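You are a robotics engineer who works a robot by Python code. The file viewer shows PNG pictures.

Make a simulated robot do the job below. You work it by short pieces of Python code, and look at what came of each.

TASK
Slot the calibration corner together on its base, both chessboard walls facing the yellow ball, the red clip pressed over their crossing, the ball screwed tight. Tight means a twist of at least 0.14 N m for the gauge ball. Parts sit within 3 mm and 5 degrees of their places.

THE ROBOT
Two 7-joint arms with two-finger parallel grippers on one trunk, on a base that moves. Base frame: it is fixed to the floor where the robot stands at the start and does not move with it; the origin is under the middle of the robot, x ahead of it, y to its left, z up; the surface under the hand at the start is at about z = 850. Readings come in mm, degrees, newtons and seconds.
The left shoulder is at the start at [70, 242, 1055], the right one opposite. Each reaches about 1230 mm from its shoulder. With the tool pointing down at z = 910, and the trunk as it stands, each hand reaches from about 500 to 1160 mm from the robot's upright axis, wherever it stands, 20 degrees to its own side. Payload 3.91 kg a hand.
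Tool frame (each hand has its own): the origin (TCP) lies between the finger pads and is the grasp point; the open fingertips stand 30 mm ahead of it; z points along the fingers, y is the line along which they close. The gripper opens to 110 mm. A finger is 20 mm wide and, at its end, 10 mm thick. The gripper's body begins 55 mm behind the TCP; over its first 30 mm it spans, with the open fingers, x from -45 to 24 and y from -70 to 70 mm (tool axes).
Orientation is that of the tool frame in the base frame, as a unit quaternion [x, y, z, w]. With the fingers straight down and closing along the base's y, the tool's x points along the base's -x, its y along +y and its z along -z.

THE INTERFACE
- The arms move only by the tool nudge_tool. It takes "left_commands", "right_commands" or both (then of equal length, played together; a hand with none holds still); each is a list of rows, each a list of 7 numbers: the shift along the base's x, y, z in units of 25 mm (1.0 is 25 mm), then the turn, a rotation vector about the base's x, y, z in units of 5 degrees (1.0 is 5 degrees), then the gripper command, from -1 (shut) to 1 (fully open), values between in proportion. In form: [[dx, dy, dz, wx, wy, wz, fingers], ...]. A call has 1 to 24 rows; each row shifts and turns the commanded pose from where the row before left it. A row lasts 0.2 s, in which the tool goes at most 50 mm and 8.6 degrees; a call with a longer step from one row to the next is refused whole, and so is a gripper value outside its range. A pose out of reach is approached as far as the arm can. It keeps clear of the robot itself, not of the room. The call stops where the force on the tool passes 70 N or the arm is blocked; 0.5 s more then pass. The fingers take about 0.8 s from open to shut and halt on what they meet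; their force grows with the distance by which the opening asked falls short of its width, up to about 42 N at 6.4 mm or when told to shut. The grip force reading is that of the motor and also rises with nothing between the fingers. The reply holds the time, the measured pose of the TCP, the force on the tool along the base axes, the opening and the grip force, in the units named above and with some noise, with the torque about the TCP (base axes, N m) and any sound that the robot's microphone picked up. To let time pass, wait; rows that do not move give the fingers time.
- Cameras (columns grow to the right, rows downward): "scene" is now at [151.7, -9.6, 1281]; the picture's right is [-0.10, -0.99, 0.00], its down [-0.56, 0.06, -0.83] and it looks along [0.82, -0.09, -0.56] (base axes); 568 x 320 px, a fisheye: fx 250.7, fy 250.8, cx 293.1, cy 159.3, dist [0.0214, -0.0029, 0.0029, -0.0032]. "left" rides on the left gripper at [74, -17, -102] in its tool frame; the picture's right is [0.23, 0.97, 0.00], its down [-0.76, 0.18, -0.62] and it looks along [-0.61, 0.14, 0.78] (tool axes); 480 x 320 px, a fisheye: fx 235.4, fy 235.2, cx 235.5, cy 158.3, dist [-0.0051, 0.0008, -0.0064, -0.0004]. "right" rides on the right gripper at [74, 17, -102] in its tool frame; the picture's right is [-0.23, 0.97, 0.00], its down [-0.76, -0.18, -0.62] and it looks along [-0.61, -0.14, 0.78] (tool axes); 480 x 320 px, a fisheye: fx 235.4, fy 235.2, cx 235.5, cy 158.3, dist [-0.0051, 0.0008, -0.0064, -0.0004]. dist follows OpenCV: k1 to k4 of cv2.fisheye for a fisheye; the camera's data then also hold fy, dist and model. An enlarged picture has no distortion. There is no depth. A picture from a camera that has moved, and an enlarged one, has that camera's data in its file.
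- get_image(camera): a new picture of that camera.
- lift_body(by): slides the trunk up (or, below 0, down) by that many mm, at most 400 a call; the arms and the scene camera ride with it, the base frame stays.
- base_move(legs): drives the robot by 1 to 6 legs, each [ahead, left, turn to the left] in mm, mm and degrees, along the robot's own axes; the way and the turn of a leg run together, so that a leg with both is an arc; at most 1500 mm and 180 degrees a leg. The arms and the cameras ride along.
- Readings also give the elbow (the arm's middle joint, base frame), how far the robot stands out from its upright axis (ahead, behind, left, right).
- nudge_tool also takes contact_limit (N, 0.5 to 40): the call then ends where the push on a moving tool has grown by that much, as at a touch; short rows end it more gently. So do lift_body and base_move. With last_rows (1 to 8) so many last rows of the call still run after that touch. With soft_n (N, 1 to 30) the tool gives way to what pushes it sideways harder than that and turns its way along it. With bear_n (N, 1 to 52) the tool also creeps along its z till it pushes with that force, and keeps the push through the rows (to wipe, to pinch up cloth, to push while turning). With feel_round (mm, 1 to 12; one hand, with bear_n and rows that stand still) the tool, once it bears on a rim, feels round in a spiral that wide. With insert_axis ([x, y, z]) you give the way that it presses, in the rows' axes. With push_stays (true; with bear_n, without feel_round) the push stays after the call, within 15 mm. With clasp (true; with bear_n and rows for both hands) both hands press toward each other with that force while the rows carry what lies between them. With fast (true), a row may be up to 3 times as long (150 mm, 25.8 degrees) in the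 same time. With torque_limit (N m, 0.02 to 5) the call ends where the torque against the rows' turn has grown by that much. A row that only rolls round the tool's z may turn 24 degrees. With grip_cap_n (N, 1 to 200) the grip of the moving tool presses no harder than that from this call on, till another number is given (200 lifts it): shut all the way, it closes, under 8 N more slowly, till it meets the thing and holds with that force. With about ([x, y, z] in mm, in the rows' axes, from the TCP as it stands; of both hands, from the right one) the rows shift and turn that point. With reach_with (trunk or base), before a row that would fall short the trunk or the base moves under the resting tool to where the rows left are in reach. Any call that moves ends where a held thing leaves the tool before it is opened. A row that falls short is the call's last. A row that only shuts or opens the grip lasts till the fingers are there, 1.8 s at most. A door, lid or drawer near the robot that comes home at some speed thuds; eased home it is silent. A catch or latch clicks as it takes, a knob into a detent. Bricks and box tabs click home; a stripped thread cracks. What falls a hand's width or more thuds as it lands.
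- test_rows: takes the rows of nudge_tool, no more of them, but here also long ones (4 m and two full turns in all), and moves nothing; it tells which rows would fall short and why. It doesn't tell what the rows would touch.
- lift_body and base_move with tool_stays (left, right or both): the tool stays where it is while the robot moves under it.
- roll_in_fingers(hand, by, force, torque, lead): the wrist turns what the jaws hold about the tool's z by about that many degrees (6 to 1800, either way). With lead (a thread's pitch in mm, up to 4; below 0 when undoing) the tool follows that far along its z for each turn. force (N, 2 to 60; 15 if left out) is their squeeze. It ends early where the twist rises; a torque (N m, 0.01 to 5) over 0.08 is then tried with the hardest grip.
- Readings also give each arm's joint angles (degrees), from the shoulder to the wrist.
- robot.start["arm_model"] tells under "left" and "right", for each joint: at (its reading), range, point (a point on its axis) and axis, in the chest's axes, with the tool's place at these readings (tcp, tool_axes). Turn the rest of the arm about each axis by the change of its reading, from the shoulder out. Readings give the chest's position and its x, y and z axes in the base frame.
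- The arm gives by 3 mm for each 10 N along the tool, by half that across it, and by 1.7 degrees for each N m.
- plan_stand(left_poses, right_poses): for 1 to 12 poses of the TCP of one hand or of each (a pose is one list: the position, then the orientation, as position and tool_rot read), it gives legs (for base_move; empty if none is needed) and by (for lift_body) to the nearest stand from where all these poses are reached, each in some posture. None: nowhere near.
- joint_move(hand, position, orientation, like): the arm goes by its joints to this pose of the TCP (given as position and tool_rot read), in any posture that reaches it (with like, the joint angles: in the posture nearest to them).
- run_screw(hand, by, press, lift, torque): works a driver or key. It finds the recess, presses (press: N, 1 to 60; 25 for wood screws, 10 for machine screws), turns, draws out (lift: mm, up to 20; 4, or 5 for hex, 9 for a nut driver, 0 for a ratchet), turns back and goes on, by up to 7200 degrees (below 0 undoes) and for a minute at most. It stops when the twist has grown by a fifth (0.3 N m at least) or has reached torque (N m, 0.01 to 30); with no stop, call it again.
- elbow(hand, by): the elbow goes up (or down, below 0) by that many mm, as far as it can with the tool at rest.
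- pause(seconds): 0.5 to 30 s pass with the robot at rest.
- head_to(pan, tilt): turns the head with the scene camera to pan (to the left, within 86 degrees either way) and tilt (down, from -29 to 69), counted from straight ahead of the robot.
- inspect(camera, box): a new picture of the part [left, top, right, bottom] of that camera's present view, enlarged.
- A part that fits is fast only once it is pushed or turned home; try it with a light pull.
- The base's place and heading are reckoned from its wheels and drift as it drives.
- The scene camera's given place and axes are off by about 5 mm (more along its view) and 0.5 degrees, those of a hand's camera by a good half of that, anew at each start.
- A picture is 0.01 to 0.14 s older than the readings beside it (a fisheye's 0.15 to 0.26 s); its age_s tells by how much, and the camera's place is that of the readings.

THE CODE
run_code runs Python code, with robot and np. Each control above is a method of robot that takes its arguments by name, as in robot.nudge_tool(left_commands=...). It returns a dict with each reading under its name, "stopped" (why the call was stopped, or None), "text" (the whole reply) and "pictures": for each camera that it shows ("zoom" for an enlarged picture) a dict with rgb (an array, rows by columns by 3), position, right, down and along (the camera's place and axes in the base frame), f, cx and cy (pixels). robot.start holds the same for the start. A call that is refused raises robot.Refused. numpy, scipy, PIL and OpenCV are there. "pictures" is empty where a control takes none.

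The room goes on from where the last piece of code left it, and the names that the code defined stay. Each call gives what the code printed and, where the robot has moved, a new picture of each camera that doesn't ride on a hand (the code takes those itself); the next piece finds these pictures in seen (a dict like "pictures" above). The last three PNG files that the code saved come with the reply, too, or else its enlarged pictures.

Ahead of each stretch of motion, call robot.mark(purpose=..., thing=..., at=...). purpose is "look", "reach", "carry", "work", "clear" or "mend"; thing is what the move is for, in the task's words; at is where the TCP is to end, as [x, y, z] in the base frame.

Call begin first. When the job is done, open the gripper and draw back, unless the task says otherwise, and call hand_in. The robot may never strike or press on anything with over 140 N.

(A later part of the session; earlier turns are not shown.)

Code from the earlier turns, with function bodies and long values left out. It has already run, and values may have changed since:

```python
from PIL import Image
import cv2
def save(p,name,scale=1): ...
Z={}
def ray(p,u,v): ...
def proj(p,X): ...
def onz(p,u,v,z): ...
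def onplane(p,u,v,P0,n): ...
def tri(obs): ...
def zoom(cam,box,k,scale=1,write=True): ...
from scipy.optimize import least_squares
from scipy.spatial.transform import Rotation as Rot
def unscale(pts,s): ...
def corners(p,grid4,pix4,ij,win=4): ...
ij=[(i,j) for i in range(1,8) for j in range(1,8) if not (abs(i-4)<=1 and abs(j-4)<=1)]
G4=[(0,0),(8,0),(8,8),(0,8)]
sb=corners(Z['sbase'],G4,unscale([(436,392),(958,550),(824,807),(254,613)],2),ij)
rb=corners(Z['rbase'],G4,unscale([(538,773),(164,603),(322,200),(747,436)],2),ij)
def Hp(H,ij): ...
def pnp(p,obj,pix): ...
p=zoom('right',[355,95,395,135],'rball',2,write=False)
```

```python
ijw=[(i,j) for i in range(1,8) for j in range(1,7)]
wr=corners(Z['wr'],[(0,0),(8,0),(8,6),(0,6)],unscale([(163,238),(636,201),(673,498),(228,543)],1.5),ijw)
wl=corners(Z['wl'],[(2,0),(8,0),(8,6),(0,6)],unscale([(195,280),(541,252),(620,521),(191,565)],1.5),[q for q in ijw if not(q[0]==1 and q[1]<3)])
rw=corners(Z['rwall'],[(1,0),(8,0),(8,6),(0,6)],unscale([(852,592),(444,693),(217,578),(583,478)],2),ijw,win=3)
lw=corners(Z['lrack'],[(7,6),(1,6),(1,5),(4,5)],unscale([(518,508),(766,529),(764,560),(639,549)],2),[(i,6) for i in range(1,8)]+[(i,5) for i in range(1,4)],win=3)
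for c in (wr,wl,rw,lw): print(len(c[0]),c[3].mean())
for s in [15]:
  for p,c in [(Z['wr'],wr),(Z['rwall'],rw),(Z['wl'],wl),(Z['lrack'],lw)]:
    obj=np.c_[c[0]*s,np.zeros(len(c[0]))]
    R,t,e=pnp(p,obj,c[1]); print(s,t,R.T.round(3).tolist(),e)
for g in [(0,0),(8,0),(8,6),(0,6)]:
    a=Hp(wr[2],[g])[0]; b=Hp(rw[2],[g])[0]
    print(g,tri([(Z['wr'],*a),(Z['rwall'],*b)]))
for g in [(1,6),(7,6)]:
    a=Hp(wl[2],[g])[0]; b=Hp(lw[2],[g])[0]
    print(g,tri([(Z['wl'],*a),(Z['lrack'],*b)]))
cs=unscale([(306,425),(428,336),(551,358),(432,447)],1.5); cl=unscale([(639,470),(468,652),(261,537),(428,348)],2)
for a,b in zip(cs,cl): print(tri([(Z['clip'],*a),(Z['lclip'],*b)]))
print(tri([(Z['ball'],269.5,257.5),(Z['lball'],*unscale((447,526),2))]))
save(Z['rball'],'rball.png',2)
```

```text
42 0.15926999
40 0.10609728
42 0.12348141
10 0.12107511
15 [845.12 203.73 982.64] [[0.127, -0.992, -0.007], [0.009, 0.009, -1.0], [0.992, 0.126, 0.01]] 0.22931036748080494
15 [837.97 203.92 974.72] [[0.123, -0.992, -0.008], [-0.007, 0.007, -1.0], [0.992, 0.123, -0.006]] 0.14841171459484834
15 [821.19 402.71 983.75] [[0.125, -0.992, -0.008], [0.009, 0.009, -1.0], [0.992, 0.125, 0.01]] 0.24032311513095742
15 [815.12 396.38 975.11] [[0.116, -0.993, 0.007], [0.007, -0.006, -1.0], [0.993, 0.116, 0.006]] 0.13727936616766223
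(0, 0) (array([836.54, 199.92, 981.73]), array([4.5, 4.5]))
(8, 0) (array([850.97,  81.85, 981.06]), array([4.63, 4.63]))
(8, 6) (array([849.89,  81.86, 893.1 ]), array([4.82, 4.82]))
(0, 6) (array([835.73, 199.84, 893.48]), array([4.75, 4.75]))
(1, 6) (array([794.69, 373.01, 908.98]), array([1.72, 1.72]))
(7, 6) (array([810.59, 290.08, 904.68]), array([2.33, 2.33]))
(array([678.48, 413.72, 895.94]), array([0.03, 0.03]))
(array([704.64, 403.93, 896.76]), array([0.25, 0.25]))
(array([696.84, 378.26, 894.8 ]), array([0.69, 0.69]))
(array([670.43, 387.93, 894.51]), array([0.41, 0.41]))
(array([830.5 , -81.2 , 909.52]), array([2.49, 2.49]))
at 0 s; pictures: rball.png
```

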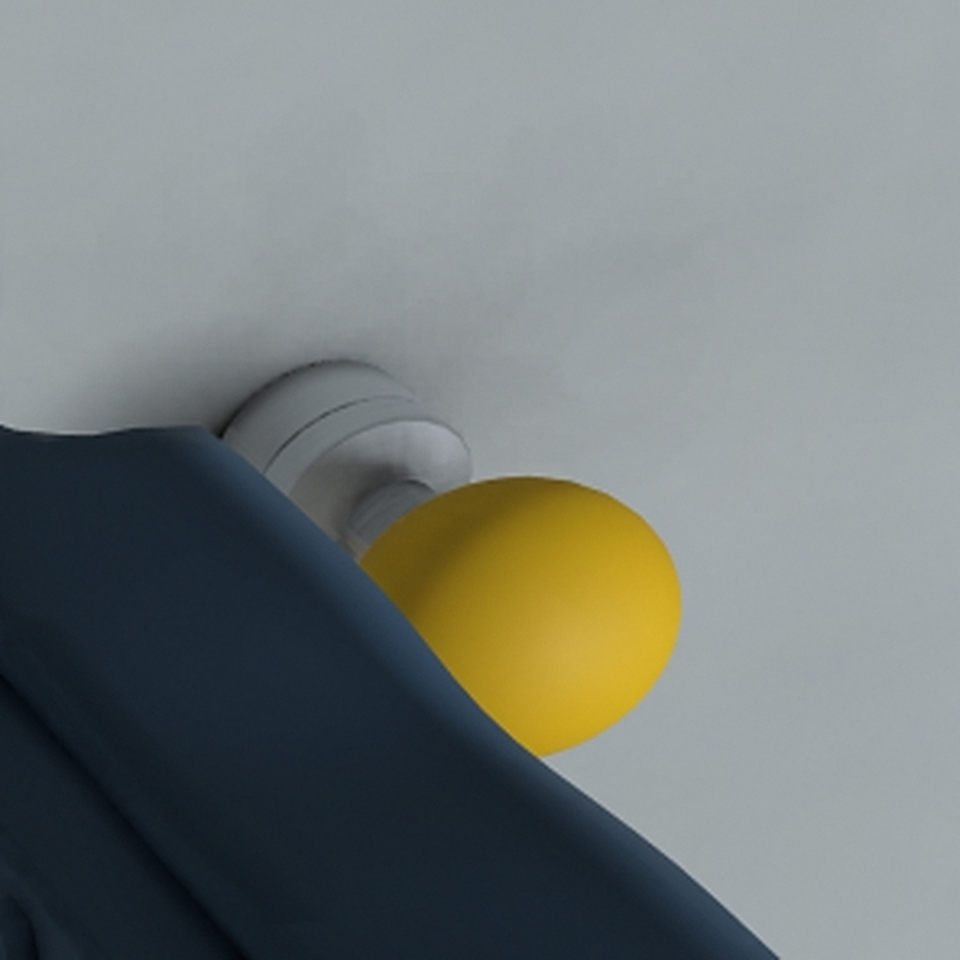

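```python
S=15.
def Rz(a): return Rot.from_euler('z',a,degrees=True).as_matrix()
def camR(p):
    M=np.stack([p['right'],p['down'],p['along']],1); U,_,Vt=np.linalg.svd(M); return U@Vt
def corr(p,c,n=None):
    q=dict(p); R=camR(p)
    R2=R@Rot.from_rotvec(np.radians(c[3:6])).as_matrix(); t=p['position']+R@c[:3]
    if n is not None:
        R2=Rot.from_rotvec(np.radians(n[3:6])).as_matrix()@R2; t=t+n[:3]
    q['position']=t; q['right'],q['down'],q['along']=R2.T; return q
# board frames: base: i=a, j=b, k down ; wall: i right, j down, k away from viewer
RB0=np.array([[1,0,0],[0,-1,0],[0,0,-1.]]).T
RW0=np.array([[0,-1,0],[0,0,-1],[1,0,0.]]).T
def pose(kind,v):
    R=Rz(v[3])@Rot.from_rotvec(np.radians([v[4],v[5],0])).as_matrix()@(RB0 if kind=='b' else RW0)
    return R,np.array(v[:3])
OBJ={'base':('b',[828,-379,870,228.6,0,0],0.02),'wR':('w',[840,203,977,7.2,0,0],0.1),'wL':('w',[816,400,977,7.2,0,0],0.1)}
OBS=[]  # (cam, shot, pic, obj, ij, pix)
for cam,shot,k,o,c in [('scene','s0','sbase','base',sb),('right','r0','rbase','base',rb),('scene','s0','wr','wR',wr),('scene','s0','wl','wL',wl),('right','r0','rwall','wR',rw),('left','l0','lrack','wL',lw)]:
    OBS.append((cam,shot,Z[k],o,c[0],c[1]))
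PTS=[ [('scene','s0',Z['clip'],a),('left','l0',Z['lclip'],b)] for a,b in zip(cs,cl)]
PTS.append([('scene','s0',Z['ball'],np.array([269.5,257.5])),('left','l0',Z['lball'],unscale((447,526),2))])
CAM={c:np.zeros(6) for c in ['scene','left','right']}
SHOT={}
def bundle(verbose=True,sn=(0.3,0.06)):
    global POSE,COV
    cams=list(CAM); objs=list(OBJ); shots=sorted({o[1] for o in OBS})
    x0=np.concatenate([CAM[c] for c in cams]+[OBJ[o][1] for o in objs]+[SHOT.get(s,np.zeros(6)) for s in shots]+[tri([(p,*u) for _,_,p,u in P])[0] for P in PTS])
    def un(x):
        k=0;C={};O={};N={}
        for c in cams: C[c]=x[k:k+6];k+=6
        for o in objs: O[o]=x[k:k+6];k+=6
        for s in shots: N[s]=x[k:k+6];k+=6
        return C,O,N,x[k:].reshape(-1,3)
    def f(x,split=False):
        C,O,N,X=un(x); r=[]
        for cam,s,p,o,ij,pix in OBS:
            R,t=pose(OBJ[o][0],O[o]); W=np.c_[ij*S,np.zeros(len(ij))]@R.T+t
            r.append((proj(corr(p,C[cam],N[s]),W)-pix).ravel()/0.25)
        if split: return [round(float(np.sqrt(np.mean(a**2))*0.25),2) for a in r]
        for P,Xp in zip(PTS,X):
            for cam,s,p,u in P: r.append((proj(corr(p,C[cam],N[s]),Xp)[0]-u)/1.5)
        for c in cams: r.append(C[c]/(np.array([4,4,7,.4,.4,.4]) if c=='scene' else np.array([2.5,2.5,3.5,.3,.3,.3])))
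        for o in objs: r.append(O[o][4:6]/OBJ[o][2])
        for s in shots: r.append(N[s]/np.array([sn[0]]*3+[sn[1]]*3))
        return np.concatenate(r)
    sol=least_squares(f,x0,method='lm')
    C,O,N,X=un(sol.x); sd=np.sqrt(np.diag(np.linalg.inv(sol.jac.T@sol.jac))); sC,sO,_,_=un(sd)
    CAM.update(C); SHOT.update(N)
    for o in objs: OBJ[o]=(OBJ[o][0],O[o],OBJ[o][2])
    if verbose:
        for c in cams: print(c,C[c],'+-',sC[c])
        for o in objs: print(o,O[o],'+-',sO[o])
        for s in shots: print(' shot',s,N[s])
        print('rms',f(sol.x,True))
    return X
print(bundle())
def cp(k,cam,shot=None): return corr(Z[k] if isinstance(k,str) else k,CAM[cam],SHOT.get(shot))
def P_(o): return pose(OBJ[o][0],OBJ[o][1])
def loc(p,o,pts,s=1,k=0):
    R,t=P_(o)
    return np.array([R.T@(onplane(p,*u,t+R[:,2]*k,R[:,2])-t) for u in unscale(pts,s)])[:,:2]
pr=cp('rbase','right','r0'); ps=cp('sbase','scene','s0')
print('outline',loc(pr,'base',[(586,897),(83,682),(296,119),(890,458)],2))
print('long',loc(pr,'base',[(456,739),(261,656),(251,678),(445,764)],2),loc(ps,'base',[(552,420),(822,502),(831,489),(563,409)],2))
print('short1',loc(pr,'base',[(573,733),(618,661),(643,672),(598,744)],2),loc(ps,'base',[(397,423),(356,467),(324,457),(365,413)],2))
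print('short2',loc(pr,'base',[(686,553),(742,468),(768,481),(713,565)],2),loc(ps,'base',[(296,541),(251,592),(218,581),(263,530)],2))
pw=cp('wr','scene','s0')
print('wR',loc(pw,'wR',[(47,242),(107,238),(118,248),(160,430),(189,427),(148,246),(153,234),(647,194),(686,520),(133,579)],1.5))
pw=cp('wl','scene','s0')
print('wL',loc(pw,'wL',[(641,238),(722,533),(602,409),(629,406),(666,538),(635,541),(193,588),(125,420)],1.5))
```

```text
scene [-0.72  2.74 -3.17 -0.45  0.44 -0.35] +- [2.19 1.89 2.31 0.07 0.15 0.12]
left [ 1.3   0.47  1.92  0.1   0.22 -0.03] +- [1.97 1.99 2.4  0.23 0.21 0.15]
right [-1.76  1.22 -0.94 -0.42 -0.22 -0.24] +- [1.82 1.89 2.39 0.09 0.13 0.14]
base [ 827.84 -383.06  871.37  228.54   -0.      0.  ] +- [2.31 1.97 2.14 0.17 0.02 0.02]
wR [839.11 200.13 973.99   7.09  -0.     0.02] +- [2.18 1.98 2.13 0.18 0.04 0.06]
wL [815.66 399.16 973.64   7.03   0.    -0.  ] +- [2.45 1.96 2.14 0.19 0.04 0.07]
 shot l0 [ 0.01  0.02 -0.01  0.01  0.01  0.01]
 shot r0 [ 0.   -0.03  0.02 -0.02 -0.01  0.  ]
 shot s0 [-0.01  0.01 -0.01 -0.01  0.01 -0.  ]
rms [0.08, 0.05, 0.13, 0.09, 0.1, 0.12]
[[692.83 426.33 871.54]
 [721.06 416.35 871.8 ]
 [711.38 388.35 871.25]
 [683.13 398.28 871.43]
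 [841.08 -88.   895.93]]
outline [[-36.68 -35.49]
 [132.17 -35.89]
 [131.46 132.98]
 [-36.57 133.  ]]
long [[ 27.03  -0.95]
 [ 89.04  -2.57]
 [ 89.04 -10.86]
 [ 26.14 -10.69]] [[ 27.14  -3.45]
 [ 89.32  -3.02]
 [ 89.52 -10.25]
 [ 27.65 -10.29]]
short1 [[ -3.1   17.9 ]
 [ -3.01  45.74]
 [-11.22  46.08]
 [-11.61  18.11]] [[ -2.4   20.04]
 [ -3.18  45.69]
 [-10.86  45.73]
 [-10.25  19.96]]
short2 [[ -3.02  84.07]
 [ -3.61 111.97]
 [-11.65 112.26]
 [-11.46  84.6 ]] [[ -2.77  85.29]
 [ -3.16 111.54]
 [-10.74 111.6 ]
 [-10.53  85.23]]
wR [[-26.53  -1.83]
 [-12.16  -1.57]
 [-10.13   1.38]
 [-10.53  53.77]
 [ -3.17  53.7 ]
 [ -2.87   1.52]
 [ -1.02  -1.63]
 [122.94  -1.42]
 [122.61  97.66]
 [-26.51  97.96]]
wL [[147.22  -1.59]
 [146.79  97.79]
 [123.48  51.48]
 [131.06  51.33]
 [130.51  97.5 ]
 [121.54  97.41]
 [ -2.39  97.72]
 [ -1.4   40.77]]
at 0 s; pictures: none, as the robot has not moved
```

```python
from scipy.interpolate import CubicSpline, PchipInterpolator
from scipy.spatial.transform import Slerp
ps0=cp('scene0','scene','s0')
print('room wall foot',[onz(ps0,u/2,v/2,0) for u,v in [(765,395),(850,520),(915,635)]])
print('table',[onz(ps0,u/2,v/2,850) for u,v in [(155,457),(932,343),(752,197)]])
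ST=robot.start
def upd(r):
    global ST; ST=r; return r
def cur(h): return np.array(ST[h+'_position'],float),Rot.from_quat(ST[h+'_tool_rot'])
def down(th):
    c,s=np.cos(np.radians(th)),np.sin(np.radians(th))
    return Rot.from_matrix(np.array([[c,s,0],[s,-c,0],[0,0,-1]]).T)
def yaw(R):
    x=R.as_matrix()[:,0]; return np.degrees(np.arctan2(x[1],x[0]))
def g_(w): return float(np.clip(w/55.-1,-1,1))
def mkrows(h,wps,R1,g0,g1=None,n=None,vmax=42,rot_span=(0,1),g_span=(0,1),start=None,ease=True):
    p0,R0=start if start is not None else cur(h)
    P=np.array([p0]+[np.array(w,float) for w in wps]); g1=g0 if g1 is None else g1
    d=np.r_[0,np.cumsum(np.linalg.norm(np.diff(P,axis=0),axis=1)+1e-6)]
    sp=PchipInterpolator(d/d[-1],P)
    uu=np.linspace(0,1,400); Q=sp(uu); L=np.r_[0,np.cumsum(np.linalg.norm(np.diff(Q,axis=0),axis=1)+1e-9)]
    rv=(R1*R0.inv()).as_rotvec() if R1 is not None else np.zeros(3)
    def gen(n):
        t=np.linspace(0,1,n+1)
        if ease:
            tt=np.linspace(0,1,1001); v=np.minimum(1,np.minimum(tt,1-tt)/0.22+0.08); s=np.r_[0,np.cumsum((v[1:]+v[:-1])/2)]; s=np.interp(t,tt,s/s[-1])
        else: s=t
        X=sp(np.interp(s*L[-1],L,uu))
        fr=np.clip((s-rot_span[0])/(rot_span[1]-rot_span[0]),0,1); fg=np.clip((s-g_span[0])/(g_span[1]-g_span[0]),0,1)
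        return [list(map(float,np.r_[(X[k+1]-X[k])/25,np.degrees(rv*(fr[k+1]-fr[k]))/5,g0+(g1-g0)*fg[k+1]])) for k in range(n)]
    if n is not None: return gen(n)
    for n in range(1,80):
        rows=gen(n); A=np.array(rows)
        if np.linalg.norm(A[:,:3],axis=1).max()*25<=vmax and np.linalg.norm(A[:,3:6],axis=1).max()*5<=8.0: return rows
def show(r,h):
    p,R=np.array(r[h+'_position']),Rot.from_quat(r[h+'_tool_rot'])
    print(h,'t',r['time'],'pos',p,'yaw %.2f'%yaw(R),'zaxis',R.as_matrix()[:,2].round(4).tolist(),'F',r[h+'_force'],'T',r[h+'_torque'],'w',r[h+'_grip_width'],'gf',r[h+'_finger_force'],'stopped',r['stopped'])
    for l in r['text'].split('\n'):
        if any(w in l.lower() for w in ['sound','heard','click','thud','short','felt','mean']): print('   ',l)
def run(h,rows,**kw):
    r=upd(robot.nudge_tool(**{h+'_commands':rows},**kw)); show(r,h); return r
def W(o,v): R,t=P_(o); return R@np.array(v,float)+t
gR=W('wR',[58,8,3]); gL=W('wL',[70,8,3]); print(gR,gL)
plR=W('base',[58,-6.8,-100]); plL=W('base',[-6.8,50,-100]); print(plR,plL)
def leg(p0,R0,p1,R1): return list(map(float,np.r_[(np.array(p1)-p0)/25,np.degrees((R1*R0.inv()).as_rotvec())/5,0]))
seq=[cur('right'),(gR+[0,0,70],down(97.1)),(gR,down(97.1)),(gR+[0,0,70],down(97.1)),(plR+[0,0,50],down(48.5)),(plR,down(48.5)),(plR+[0,0,80],down(48.5)),(gL+[0,0,80],down(97)),(gL,down(97)),(gL+[0,0,140],down(97)),(plL+[0,0,140],down(138.5)),(plL,down(138.5))]
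print(robot.test_rows(right_commands=[leg(*a,*b) for a,b in zip(seq[:-1],seq[1:])])['text'])
```

```text
room wall foot [array([1419.99, -854.05,    0.  ]), array([ 812.98, -928.23,    0.  ]), array([ 384.16, -960.47,    0.  ])]
table [array([502.54, 521.09, 850.  ]), array([ 645.94, -650.21,  850.  ]), array([1283.82, -566.17,  850.  ])]
[849.24 142.95 965.99] [827.21 330.06 965.63]
[ 794.54 -431.03  971.37] [ 794.87 -344.86  971.37]
every row is in reach
at 0 s; pictures: scene
```

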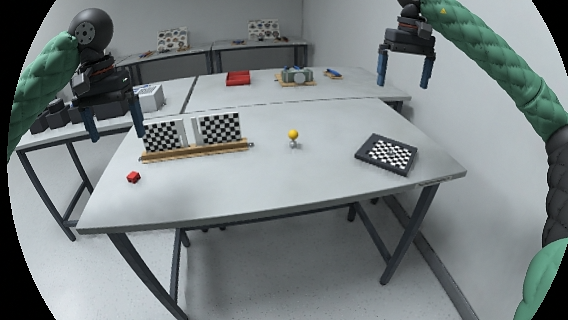

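```python
robot.mark(purpose='reach',thing='chessboard wall with the upward slot',at=gR.tolist())
rows=mkrows('right',[gR+[-25,-70,120],gR+[0,0,62]],down(97.1),1,g_(40),rot_span=(0,0.9))
print(len(rows))
r=run('right',rows)
print(r['text'])
r=robot.get_image(camera='right'); Z['r1']=r['pictures']['right']; save(Z['r1'],'r1.png',2)
```

```text
16
right t 4.6 pos [ 847.7  142.4 1029.3] yaw 97.13 zaxis [0.0062, -0.0081, -0.9999] F [0.1, -0.8, 0.1] T [0.04, -0.01, -0.02] w 40.1 gf 0.0 stopped None
time: 4.6
left_position: [564.9, 304.3, 1094.3]
left_tool_rot: [0.0, 1.0, 0.0, -0.001]
left_force: [0.3, -1.0, 0.3]
left_torque: [-0.03, 0.01, 0.01]
left_grip_width: 110.2
left_finger_force: 0.1
left_joint angles: [88.4, 61.5, -57.4, 125.9, 108.4, -115.3, 68.3]
left_elbow: [354.1, 705.4, 1066.4]
right_position: [847.7, 142.4, 1029.3]
right_tool_rot: [0.662, 0.75, -0.001, 0.005]
right_force: [0.1, -0.8, 0.1]
right_torque: [0.04, -0.01, -0.02]
right_grip_width: 40.1
right_finger_force: 0.0
right_joint angles: [107.5, 9.3, -97.3, 74.6, -73.1, 90.3, -32.9]
right_elbow: [584.9, -294.2, 1210.1]
right joints allow a turn about the tool's z of: [230.0, -140.0]
trunk travel left (down, up): [-500.0, 440.0]
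robot x, y, heading: [-1.1, -1.1, 0.1]
stands out: [906.0, 270.0, 799.0, 375.0]
chest position: [9.2, 5.1, 1054.2]
chest axes: [[1.0, 0.0, -0.0098], [0.0, 1.0, -0.0035], [0.0098, 0.0035, 0.9999]]
head pan, tilt: [-6.0, 33.5]
at 5 s; pictures: scene, r1.png
```

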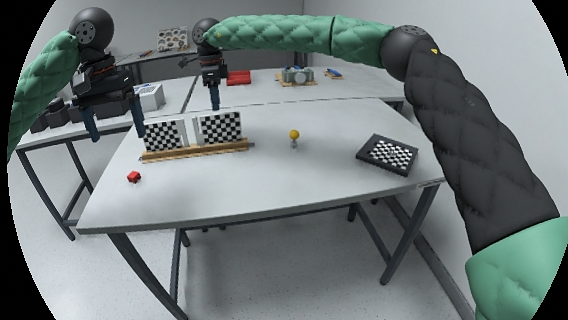

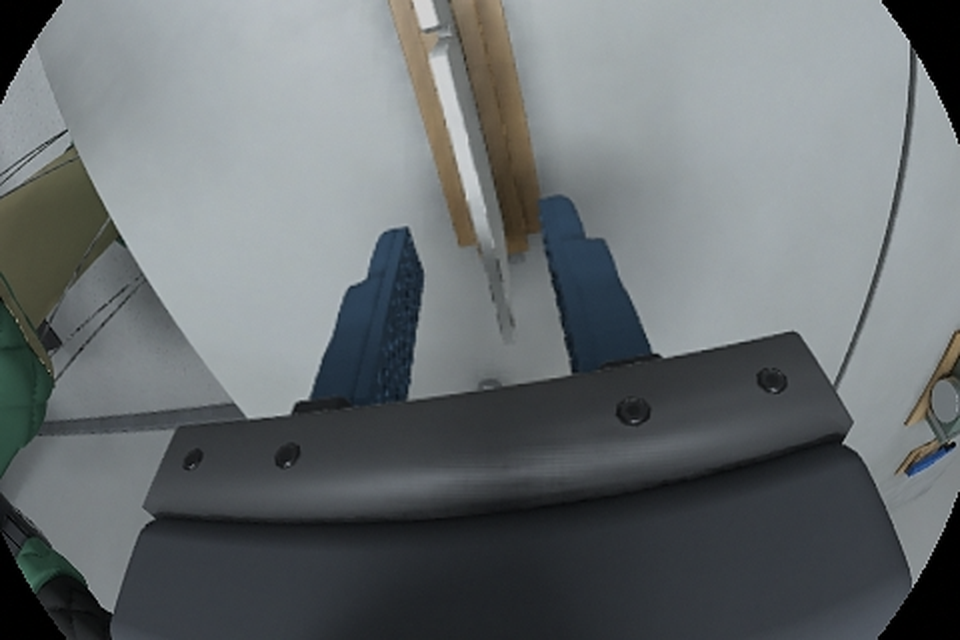

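```python
def draw(p,name,pts=(),lines=(),scale=2,col=(255,0,0)):
    im=np.array(Image.fromarray(p['rgb']).resize((int(p['rgb'].shape[1]*scale),int(p['rgb'].shape[0]*scale)),Image.LANCZOS))
    f=lambda X:(proj(p,X)+0.5)*scale-0.5
    for X in pts:
        u=f(X)[0]; cv2.drawMarker(im,(int(round(u[0])),int(round(u[1]))),(0,255,0),cv2.MARKER_CROSS,10,1)
    for L in lines:
        L=np.array(L,float); Q=np.concatenate([np.linspace(a,b,12) for a,b in zip(L[:-1],L[1:])])
        cv2.polylines(im,[np.round(f(Q)*16).astype(np.int32)],False,col,1,cv2.LINE_AA,4)
    Image.fromarray(im).save(name)
def T_(h,v): p,R=cur(h); return p+R.apply(v)
p=zoom('right',[160,0,330,180],'r1z',write=False)
q=corr(p,CAM['right'])
top=[W('wR',v) for v in [(-1,-2,0),(123,-2,0),(123,-2,6),(-1,-2,6),(-1,-2,0)]]
fing=[[T_('right',(x,s*y,30)) for x,y in [(-10,20),(10,20),(10,30),(-10,30),(-10,20)]] for s in (1,-1)]
draw(q,'r1z.png',lines=[top]+fing)
save(p,'r1z_raw.png',2)
p=zoom('scene',[180,70,260,160],'s1z',write=False)
q=corr(p,CAM['scene']); draw(q,'s1z.png',lines=[top]+fing)
```

```text
at 5 s; pictures: r1z.png, r1z_raw.png, s1z.png
```

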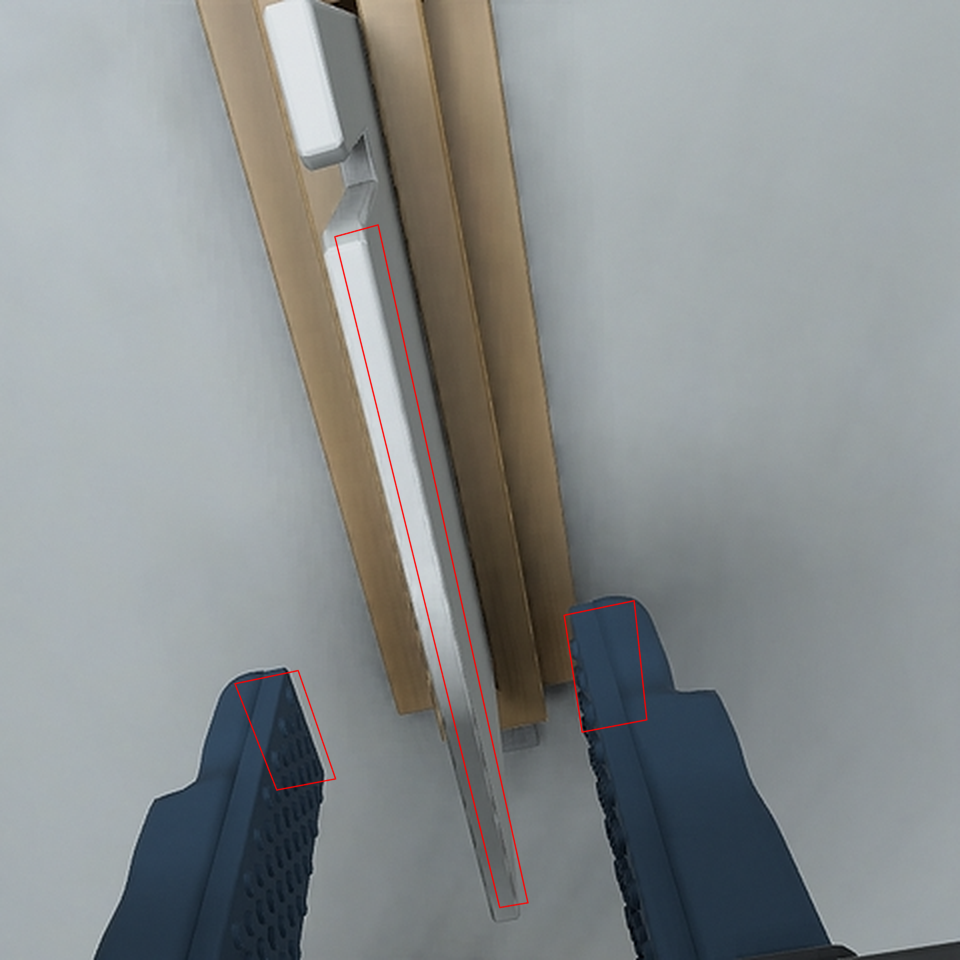

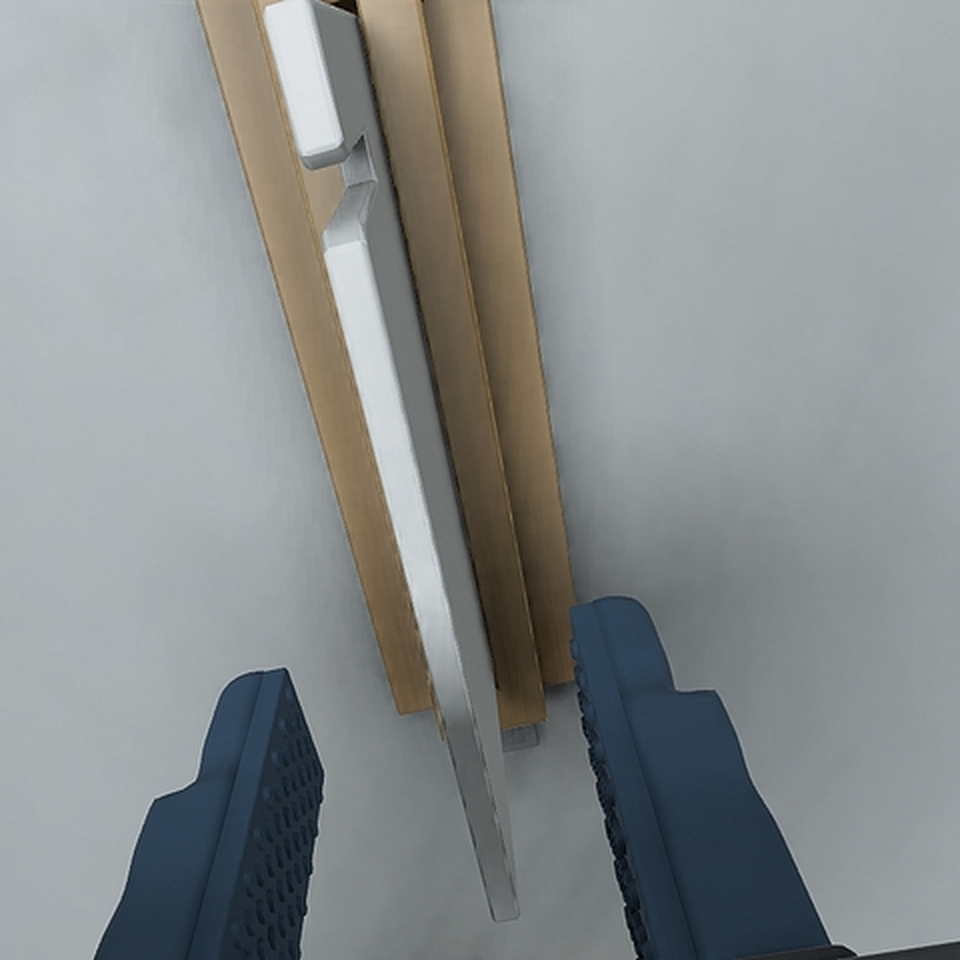

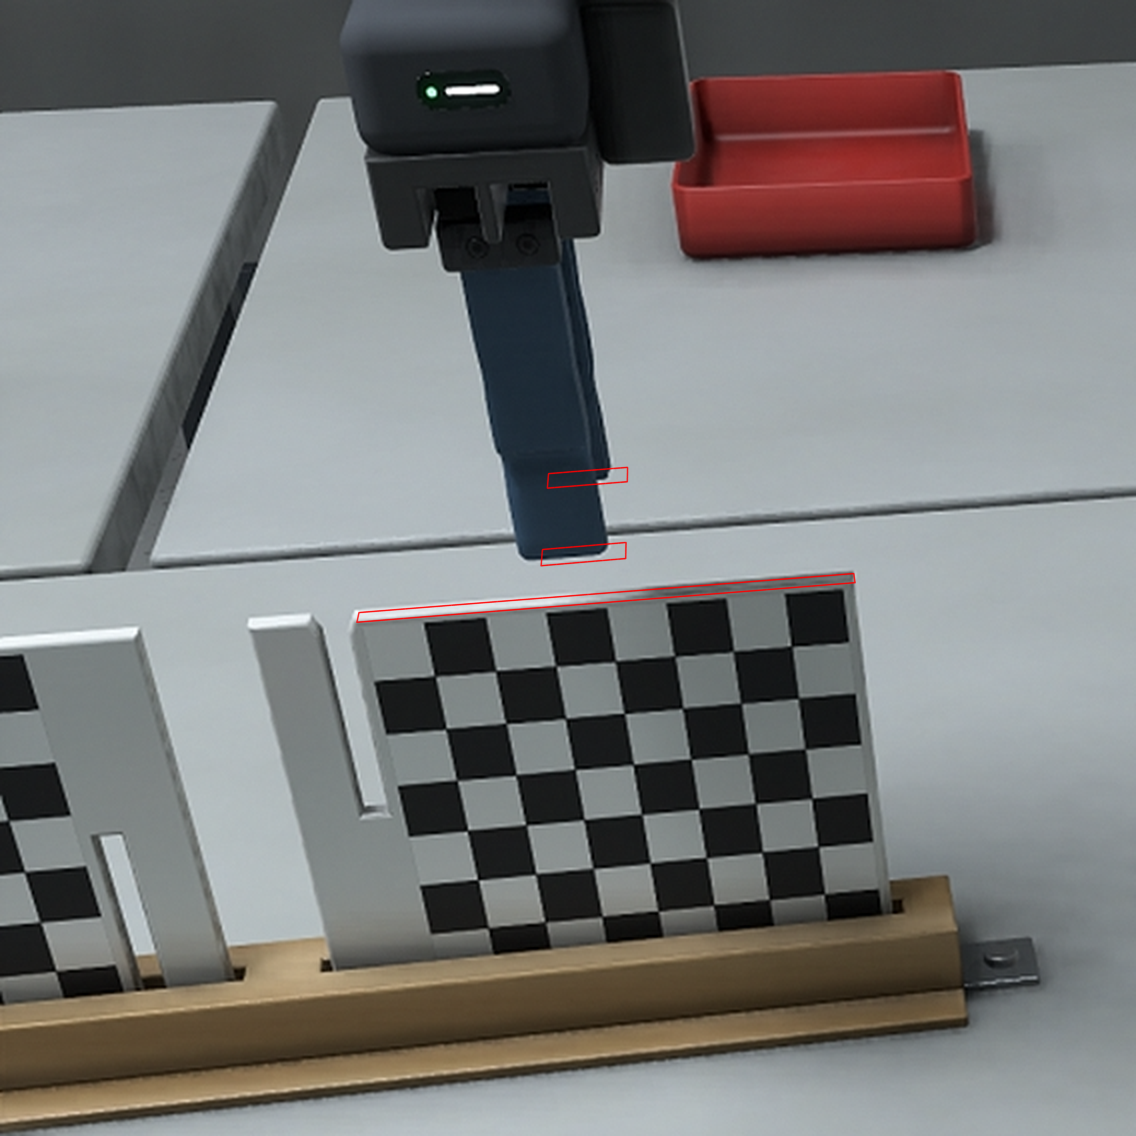

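```python
q=corr(Z['r1z'],CAM['right']); pT,RT=cur('right')
for u in unscale([(326,250),(366,244),(493,921),(520,917),(265,8),(312,0),(302,156),(343,149)],2):
    X=onz(q,*u,975.5); R,t=P_('wR'); print(X,RT.inv().apply(X-pT),R.T@(X-t))
for u in unscale([(288,669),(572,606),(324,776)],2):
    X=onplane(q,*u,T_('right',(0,0,30)),RT.as_matrix()[:,2]); print('finger',RT.inv().apply(X-pT))
s1=corners(Z['s1z'],[(0,0),(8,0),(8,6),(0,6)],unscale([(367,626),(843,590),(871,890),(427,935)],2),ijw)
print(len(s1[0]),s1[3].mean())
R,t,e=pnp(corr(Z['s1z'],CAM['scene']),np.c_[s1[0]*S,np.zeros(len(s1[0]))],s1[1]); print(t,R.T.round(4).tolist(),e)
print(Z['s1z']['position'])
rs=[robot.get_image(camera='right') for _ in range(4)]
for r in rs: print(r.keys(), r['pictures']['right']['position'], r['pictures']['right']['along'].tolist())
```

```text
[837.56 199.61 975.5 ] [58.5  -3.23 53.27] [ 0.33 -1.51 -1.61]
[843.05 199.74 975.5 ] [57.95  2.24 53.3 ] [ 0.87 -1.51  3.86]
[852.74  73.75 975.5 ] [-68.27  -3.8   54.39] [127.1   -1.5   -2.07]
[858.54  74.33 975.5 ] [-68.41   2.03  54.42] [127.24  -1.51   3.75]
[834.4  225.04 975.5 ] [84.12 -3.21 53.04] [-25.3   -1.51  -1.6 ]
[840.13 225.17 975.5 ] [83.54  2.49 53.08] [-24.72  -1.51   4.1 ]
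[836.2  210.25 975.5 ] [69.23 -3.26 53.18] [-10.4   -1.51  -1.64]
[841.57 210.43 975.5 ] [68.74  2.09 53.21] [-9.92 -1.51  3.71]
finger [ 10.49 -21.36  30.  ]
finger [11.08 21.35 30.  ]
finger [ -9.16 -21.62  30.  ]
42 0.11980317
[839.27 200.23 974.35] [[0.1227, -0.9924, -0.0], [-0.0001, 0.0, -1.0], [0.9924, 0.1227, -0.0]] 0.11874772930377338
[ 153.9   -5.1 1281.2]
dict_keys(['stopped', 'text', 'taken', 'pictures']) [ 855.2  220.1 1131.5] [-0.0639, -0.6254, -0.7776]
dict_keys(['stopped', 'text', 'taken', 'pictures']) [ 855.2  220.1 1131.5] [-0.0639, -0.6254, -0.7776]
dict_keys(['stopped', 'text', 'taken', 'pictures']) [ 855.2  220.1 1131.5] [-0.0639, -0.6254, -0.7776]
dict_keys(['stopped', 'text', 'taken', 'pictures']) [ 855.2  220.1 1131.5] [-0.0639, -0.6254, -0.7776]
at 5 s; pictures: none, as the robot has not moved
```

```python
gR=np.array([847.7,141.4,967.5])
robot.mark(purpose='reach',thing='chessboard wall with the upward slot',at=gR.tolist())
rows=mkrows('right',[gR],down(97.1),g_(40),g_(24),vmax=16)
r=run('right',rows+[[0,0,0,0,0,0,-1]])
r=robot.get_image(camera='right'); Z['r2']=r['pictures']['right']; save(Z['r2'],'r2.png',2)
p=zoom('scene',[188,98,256,160],'s2z',2)
```

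```text
right t 6.5 pos [848.4 142.6 968.6] yaw 97.06 zaxis [-0.0002, 0.0028, -1.0] F [2.9, -0.1, -0.1] T [0.03, -0.25, -0.05] w 5.5 gf 42.0 stopped None
at 7 s; pictures: scene, r2.png, s2z.png
```

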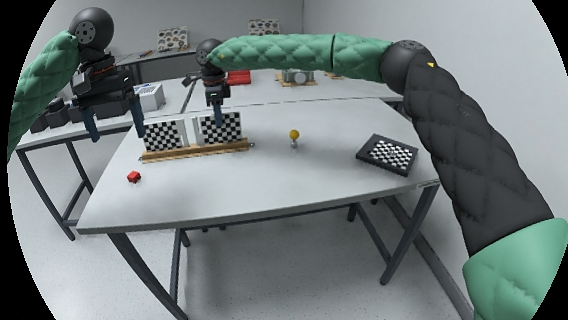

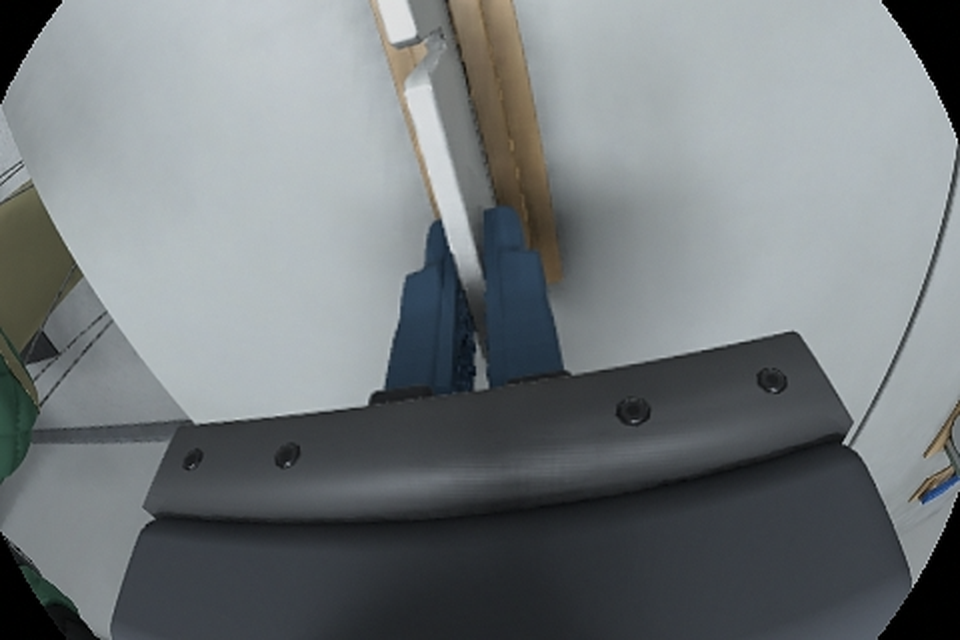

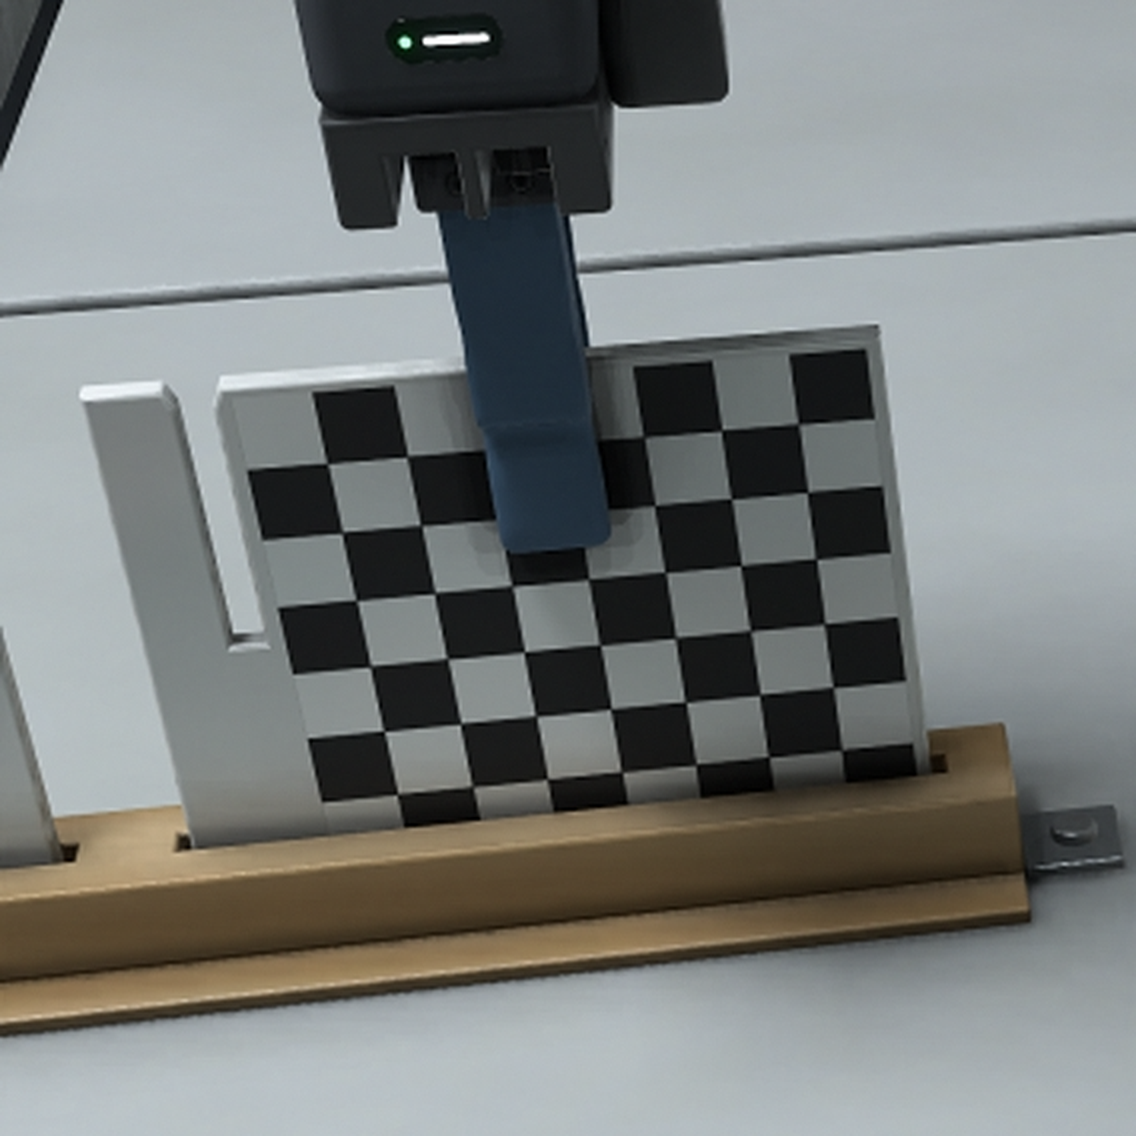

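```python
p0,R0=cur('right')
hov=W('base',[55,-6.8,0]); hov[2]=1006
robot.mark(purpose='carry',thing='chessboard wall with the upward slot',at=[hov[0],hov[1],974])
rows1=mkrows('right',[p0+[0,0,48]],R0,-1,n=4,ease=False)
rows1=[[0,0,d/25,0,0,0,-1] for d in (5,11,16,20)]
st=(p0+[0,0,52],R0)
rows2=mkrows('right',[p0+[-3,-25,92],[835,-60,1072],[805,-340,1062],hov+[2,12,28],hov],down(48.5),-1,start=st,rot_span=(0.05,0.9),n=20)
A=np.array(rows2); print(np.linalg.norm(A[:,:3],axis=1)*25, np.cumsum(A[:,:3]*25,0)+st[0])
```

```text
[ 7.41 16.11 24.15 33.49 38.26 38.27 38.27 38.27 38.27 38.27 38.27 38.27 38.27 38.27 38.27 38.19 33.44 24.44 16.08  7.41] [[ 847.98  139.74 1027.42]
 [ 847.11  133.23 1042.14]
 [ 845.41  117.73 1060.57]
 [ 843.02   84.71 1065.64]
 [ 840.99   46.64 1068.87]
 [ 839.08    8.46 1070.76]
 [ 837.    -29.74 1071.76]
 [ 834.39  -67.93 1071.99]
 [ 831.03 -106.05 1071.76]
 [ 827.09 -144.12 1071.19]
 [ 822.77 -182.13 1070.27]
 [ 818.26 -220.12 1068.96]
 [ 813.75 -258.09 1067.26]
 [ 809.45 -296.06 1065.1 ]
 [ 805.56 -334.04 1062.46]
 [ 802.43 -371.59 1056.22]
 [ 799.99 -402.67 1044.14]
 [ 797.93 -420.99 1028.08]
 [ 796.94 -426.91 1013.16]
 [ 796.52 -428.78 1006.  ]]
at 7 s; pictures: none, as the robot has not moved
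```

```python
r=run('right',rows1+rows2)
print(r['right_joint angles'],r['right_elbow'])
r=robot.get_image(camera='right'); Z['r3']=r['pictures']['right']; save(Z['r3'],'r3.png',2)
p=zoom('scene',[350,95,440,180],'s3z',2)
```

```text
right t 12.5 pos [ 795.7 -427.1 1005.6] yaw 48.41 zaxis [-0.0025, 0.0055, -1.0] F [-1.0, -0.3, -0.9] T [-0.04, -0.02, -0.01] w 5.5 gf 41.8 stopped None
[112.9, 59.0, -105.3, 95.7, -78.0, 92.9, -13.1] [356.0, -687.1, 1164.6]
at 12 s; pictures: scene, r3.png, s3z.png
```

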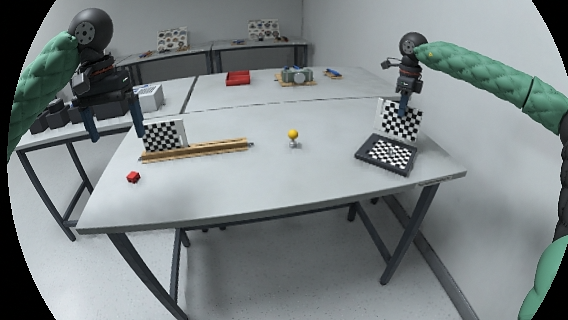

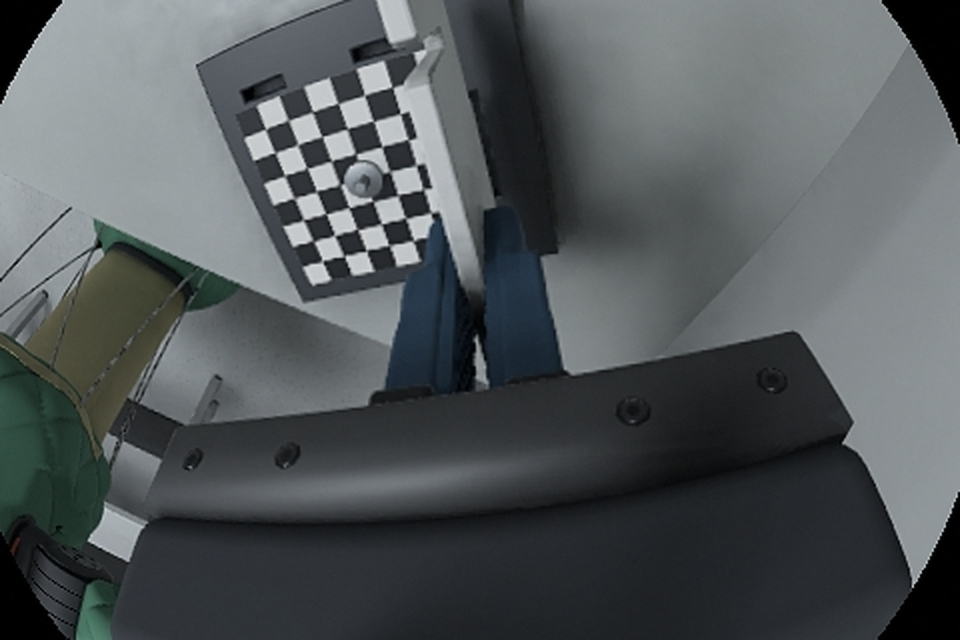

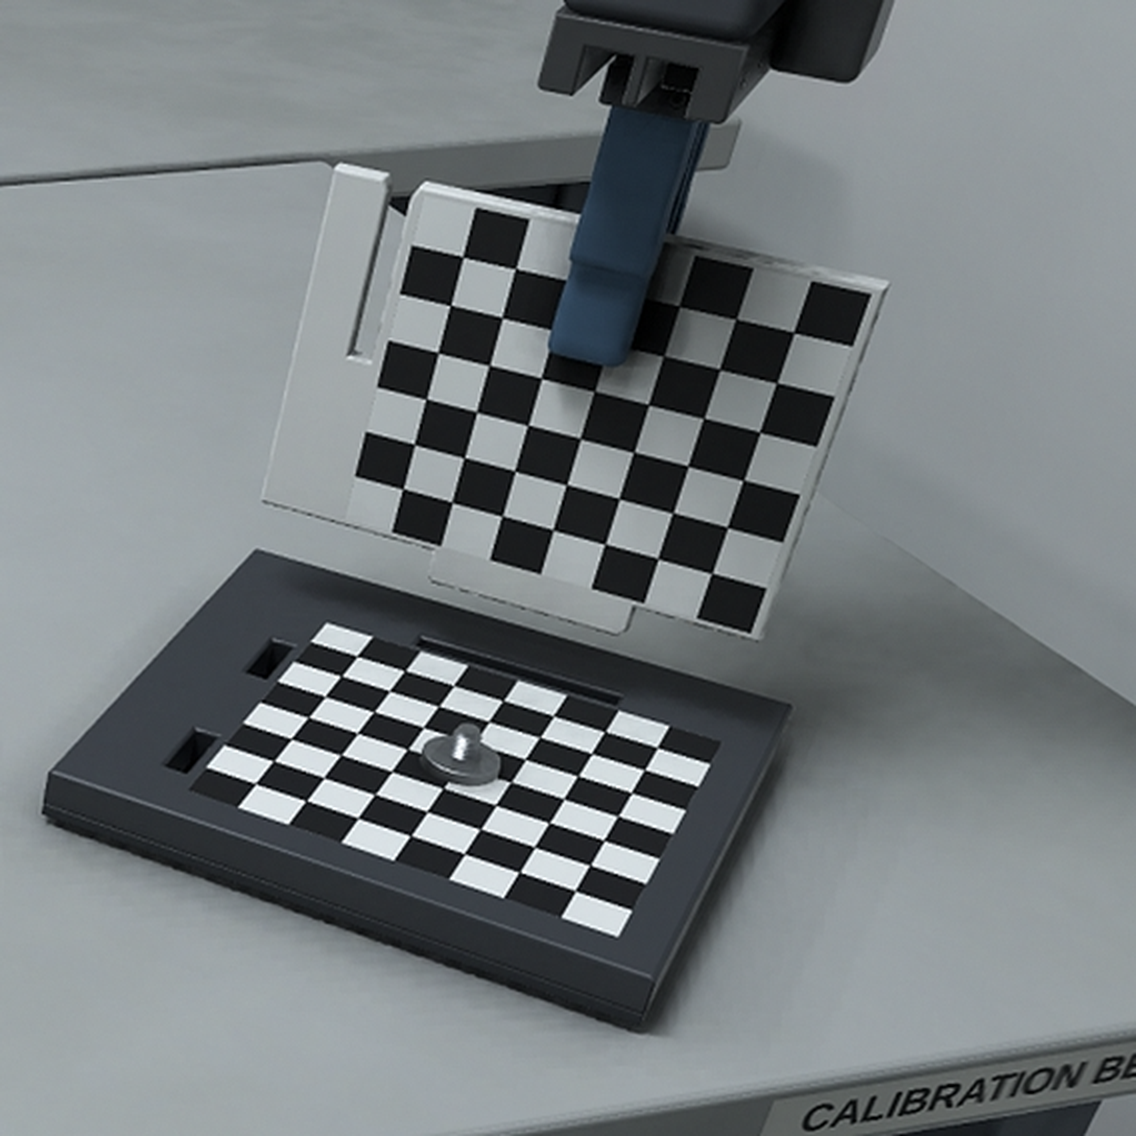

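```python
def detect(p,R,t,ij,win=4,tol=0.6,shift=(0,0)):
    ij=np.array(ij,float); Wp=np.c_[ij*S,np.zeros(len(ij))]@R.T+t
    q=proj(p,Wp)+shift; h,w=p['rgb'].shape[:2]
    ok=(q[:,0]>8)&(q[:,0]<w-9)&(q[:,1]>8)&(q[:,1]<h-9); ij=ij[ok]; q=q[ok]
    g=cv2.cvtColor(p['rgb'],cv2.COLOR_RGB2GRAY); gf=g.astype(np.float32)
    for it in range(3):
        q2=cv2.cornerSubPix(g,q.astype(np.float32).reshape(-1,1,2),(win+(2 if it==0 else 0),)*2,(-1,-1),(3,50,0.001)).reshape(-1,2).astype(float)
        H,m=cv2.findHomography(ij,q2,cv2.RANSAC,0.8); q=Hp(H,ij)
    # keep only true saddle corners
    from scipy.ndimage import map_coordinates
    V=[map_coordinates(gf,Hp(H,ij+d)[:,::-1].T,order=1,mode='nearest') for d in [(.25,.25),(-.25,-.25),(.25,-.25),(-.25,.25)]]
    c=np.maximum(np.minimum(V[0],V[1])-np.maximum(V[2],V[3]),np.minimum(V[2],V[3])-np.maximum(V[0],V[1]))
    ok=(np.linalg.norm(q-q2,axis=1)<tol)&(c>0.4*np.median(c))&(c>8)
    return ij[ok],q2[ok]
def fit(p,d): return pnp(p,np.c_[d[0]*S,np.zeros(len(d[0]))],d[1])
def boxof(cam,X,pad=4,minw=0):
    p=robot.get_image(camera=cam)['pictures'][cam]; u=proj(corr(p,CAM[cam]),X)
    lo=u.min(0)-pad; hi=u.max(0)+pad; h,w=p['rgb'].shape[:2]
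    return [max(0,lo[0]),max(0,lo[1]),min(w,hi[0]),min(h,hi[1])]
ijb=[(i,j) for i in range(1,8) for j in range(1,8) if not (abs(i-4)<=1 and abs(j-4)<=1)]
q=corr(Z['s3z'],CAM['scene'])
c=corners(Z['s3z'],[(1,0),(8,0),(8,7),(1,7)],unscale([(476,208),(869,293),(754,634),(392,531)],2),ijw)
Rw,tw,e=fit(q,c); print(len(c[0]),e)
Rb,tb=P_('base')
res=[]
for k in range(3):
    pw=corr(zoom('scene',[376,100,424,146],'s3w',2,write=k==0),CAM['scene']); dw=detect(pw,Rw,tw,ijw); Rw,tw,ew=fit(pw,dw)
    pb=corr(zoom('scene',[364,134,416,176],'s3b',2,write=k==0),CAM['scene']); db=detect(pb,Rb,tb,ijb); Rb,tb,eb=fit(pb,db)
    print(len(dw[0]),ew,len(db[0]),eb,'base',tb,'rel t',Rb.T@(tw-tb),'axes',(Rb.T@Rw).T.round(4).tolist())
def locp(p,R,t,pts,s=2,k=0): return np.array([R.T@(onplane(p,*u,t+R[:,2]*k,R[:,2])-t) for u in unscale(pts,s)])[:,:2]
print(locp(q,Rw,tw,[(262,501),(436,549),(429,577),(433,582),(620,633),(628,627),(634,606),(760,639),(885,288),(338,170)]))
p=zoom('right',[95,0,290,160],'r3z',2)
```

```text
40 0.07332921466711974
37 0.1691231672663732 40 0.1519716436040432 base [ 827.87 -382.82  871.47] rel t [  -2.3    -1.71 -140.94] axes [[1.0, 0.0011, 0.0021], [-0.0021, 0.0031, 1.0], [0.0011, -1.0, 0.0031]]
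37 0.1663829361874945 40 0.14989635388117448 base [ 827.86 -382.81  871.47] rel t [  -2.3    -1.74 -140.92] axes [[1.0, 0.001, 0.0022], [-0.0022, 0.0031, 1.0], [0.001, -1.0, 0.0031]]
37 0.1672173223460775 40 0.15172636884793295 base [ 827.86 -382.81  871.47] rel t [  -2.3    -1.72 -140.93] axes [[1.0, 0.001, 0.0022], [-0.0022, 0.003, 1.0], [0.001, -1.0, 0.003]]
[[-26.16 106.81]
 [ 28.97 106.38]
 [ 29.13 116.14]
 [ 30.67 117.4 ]
 [ 86.36 116.42]
 [ 87.96 113.8 ]
 [ 87.75 106.68]
 [122.78 105.86]
 [122.61  -2.36]
 [-25.65  -2.1 ]]
at 12 s; pictures: s3w.png, s3b.png, r3z.png
```

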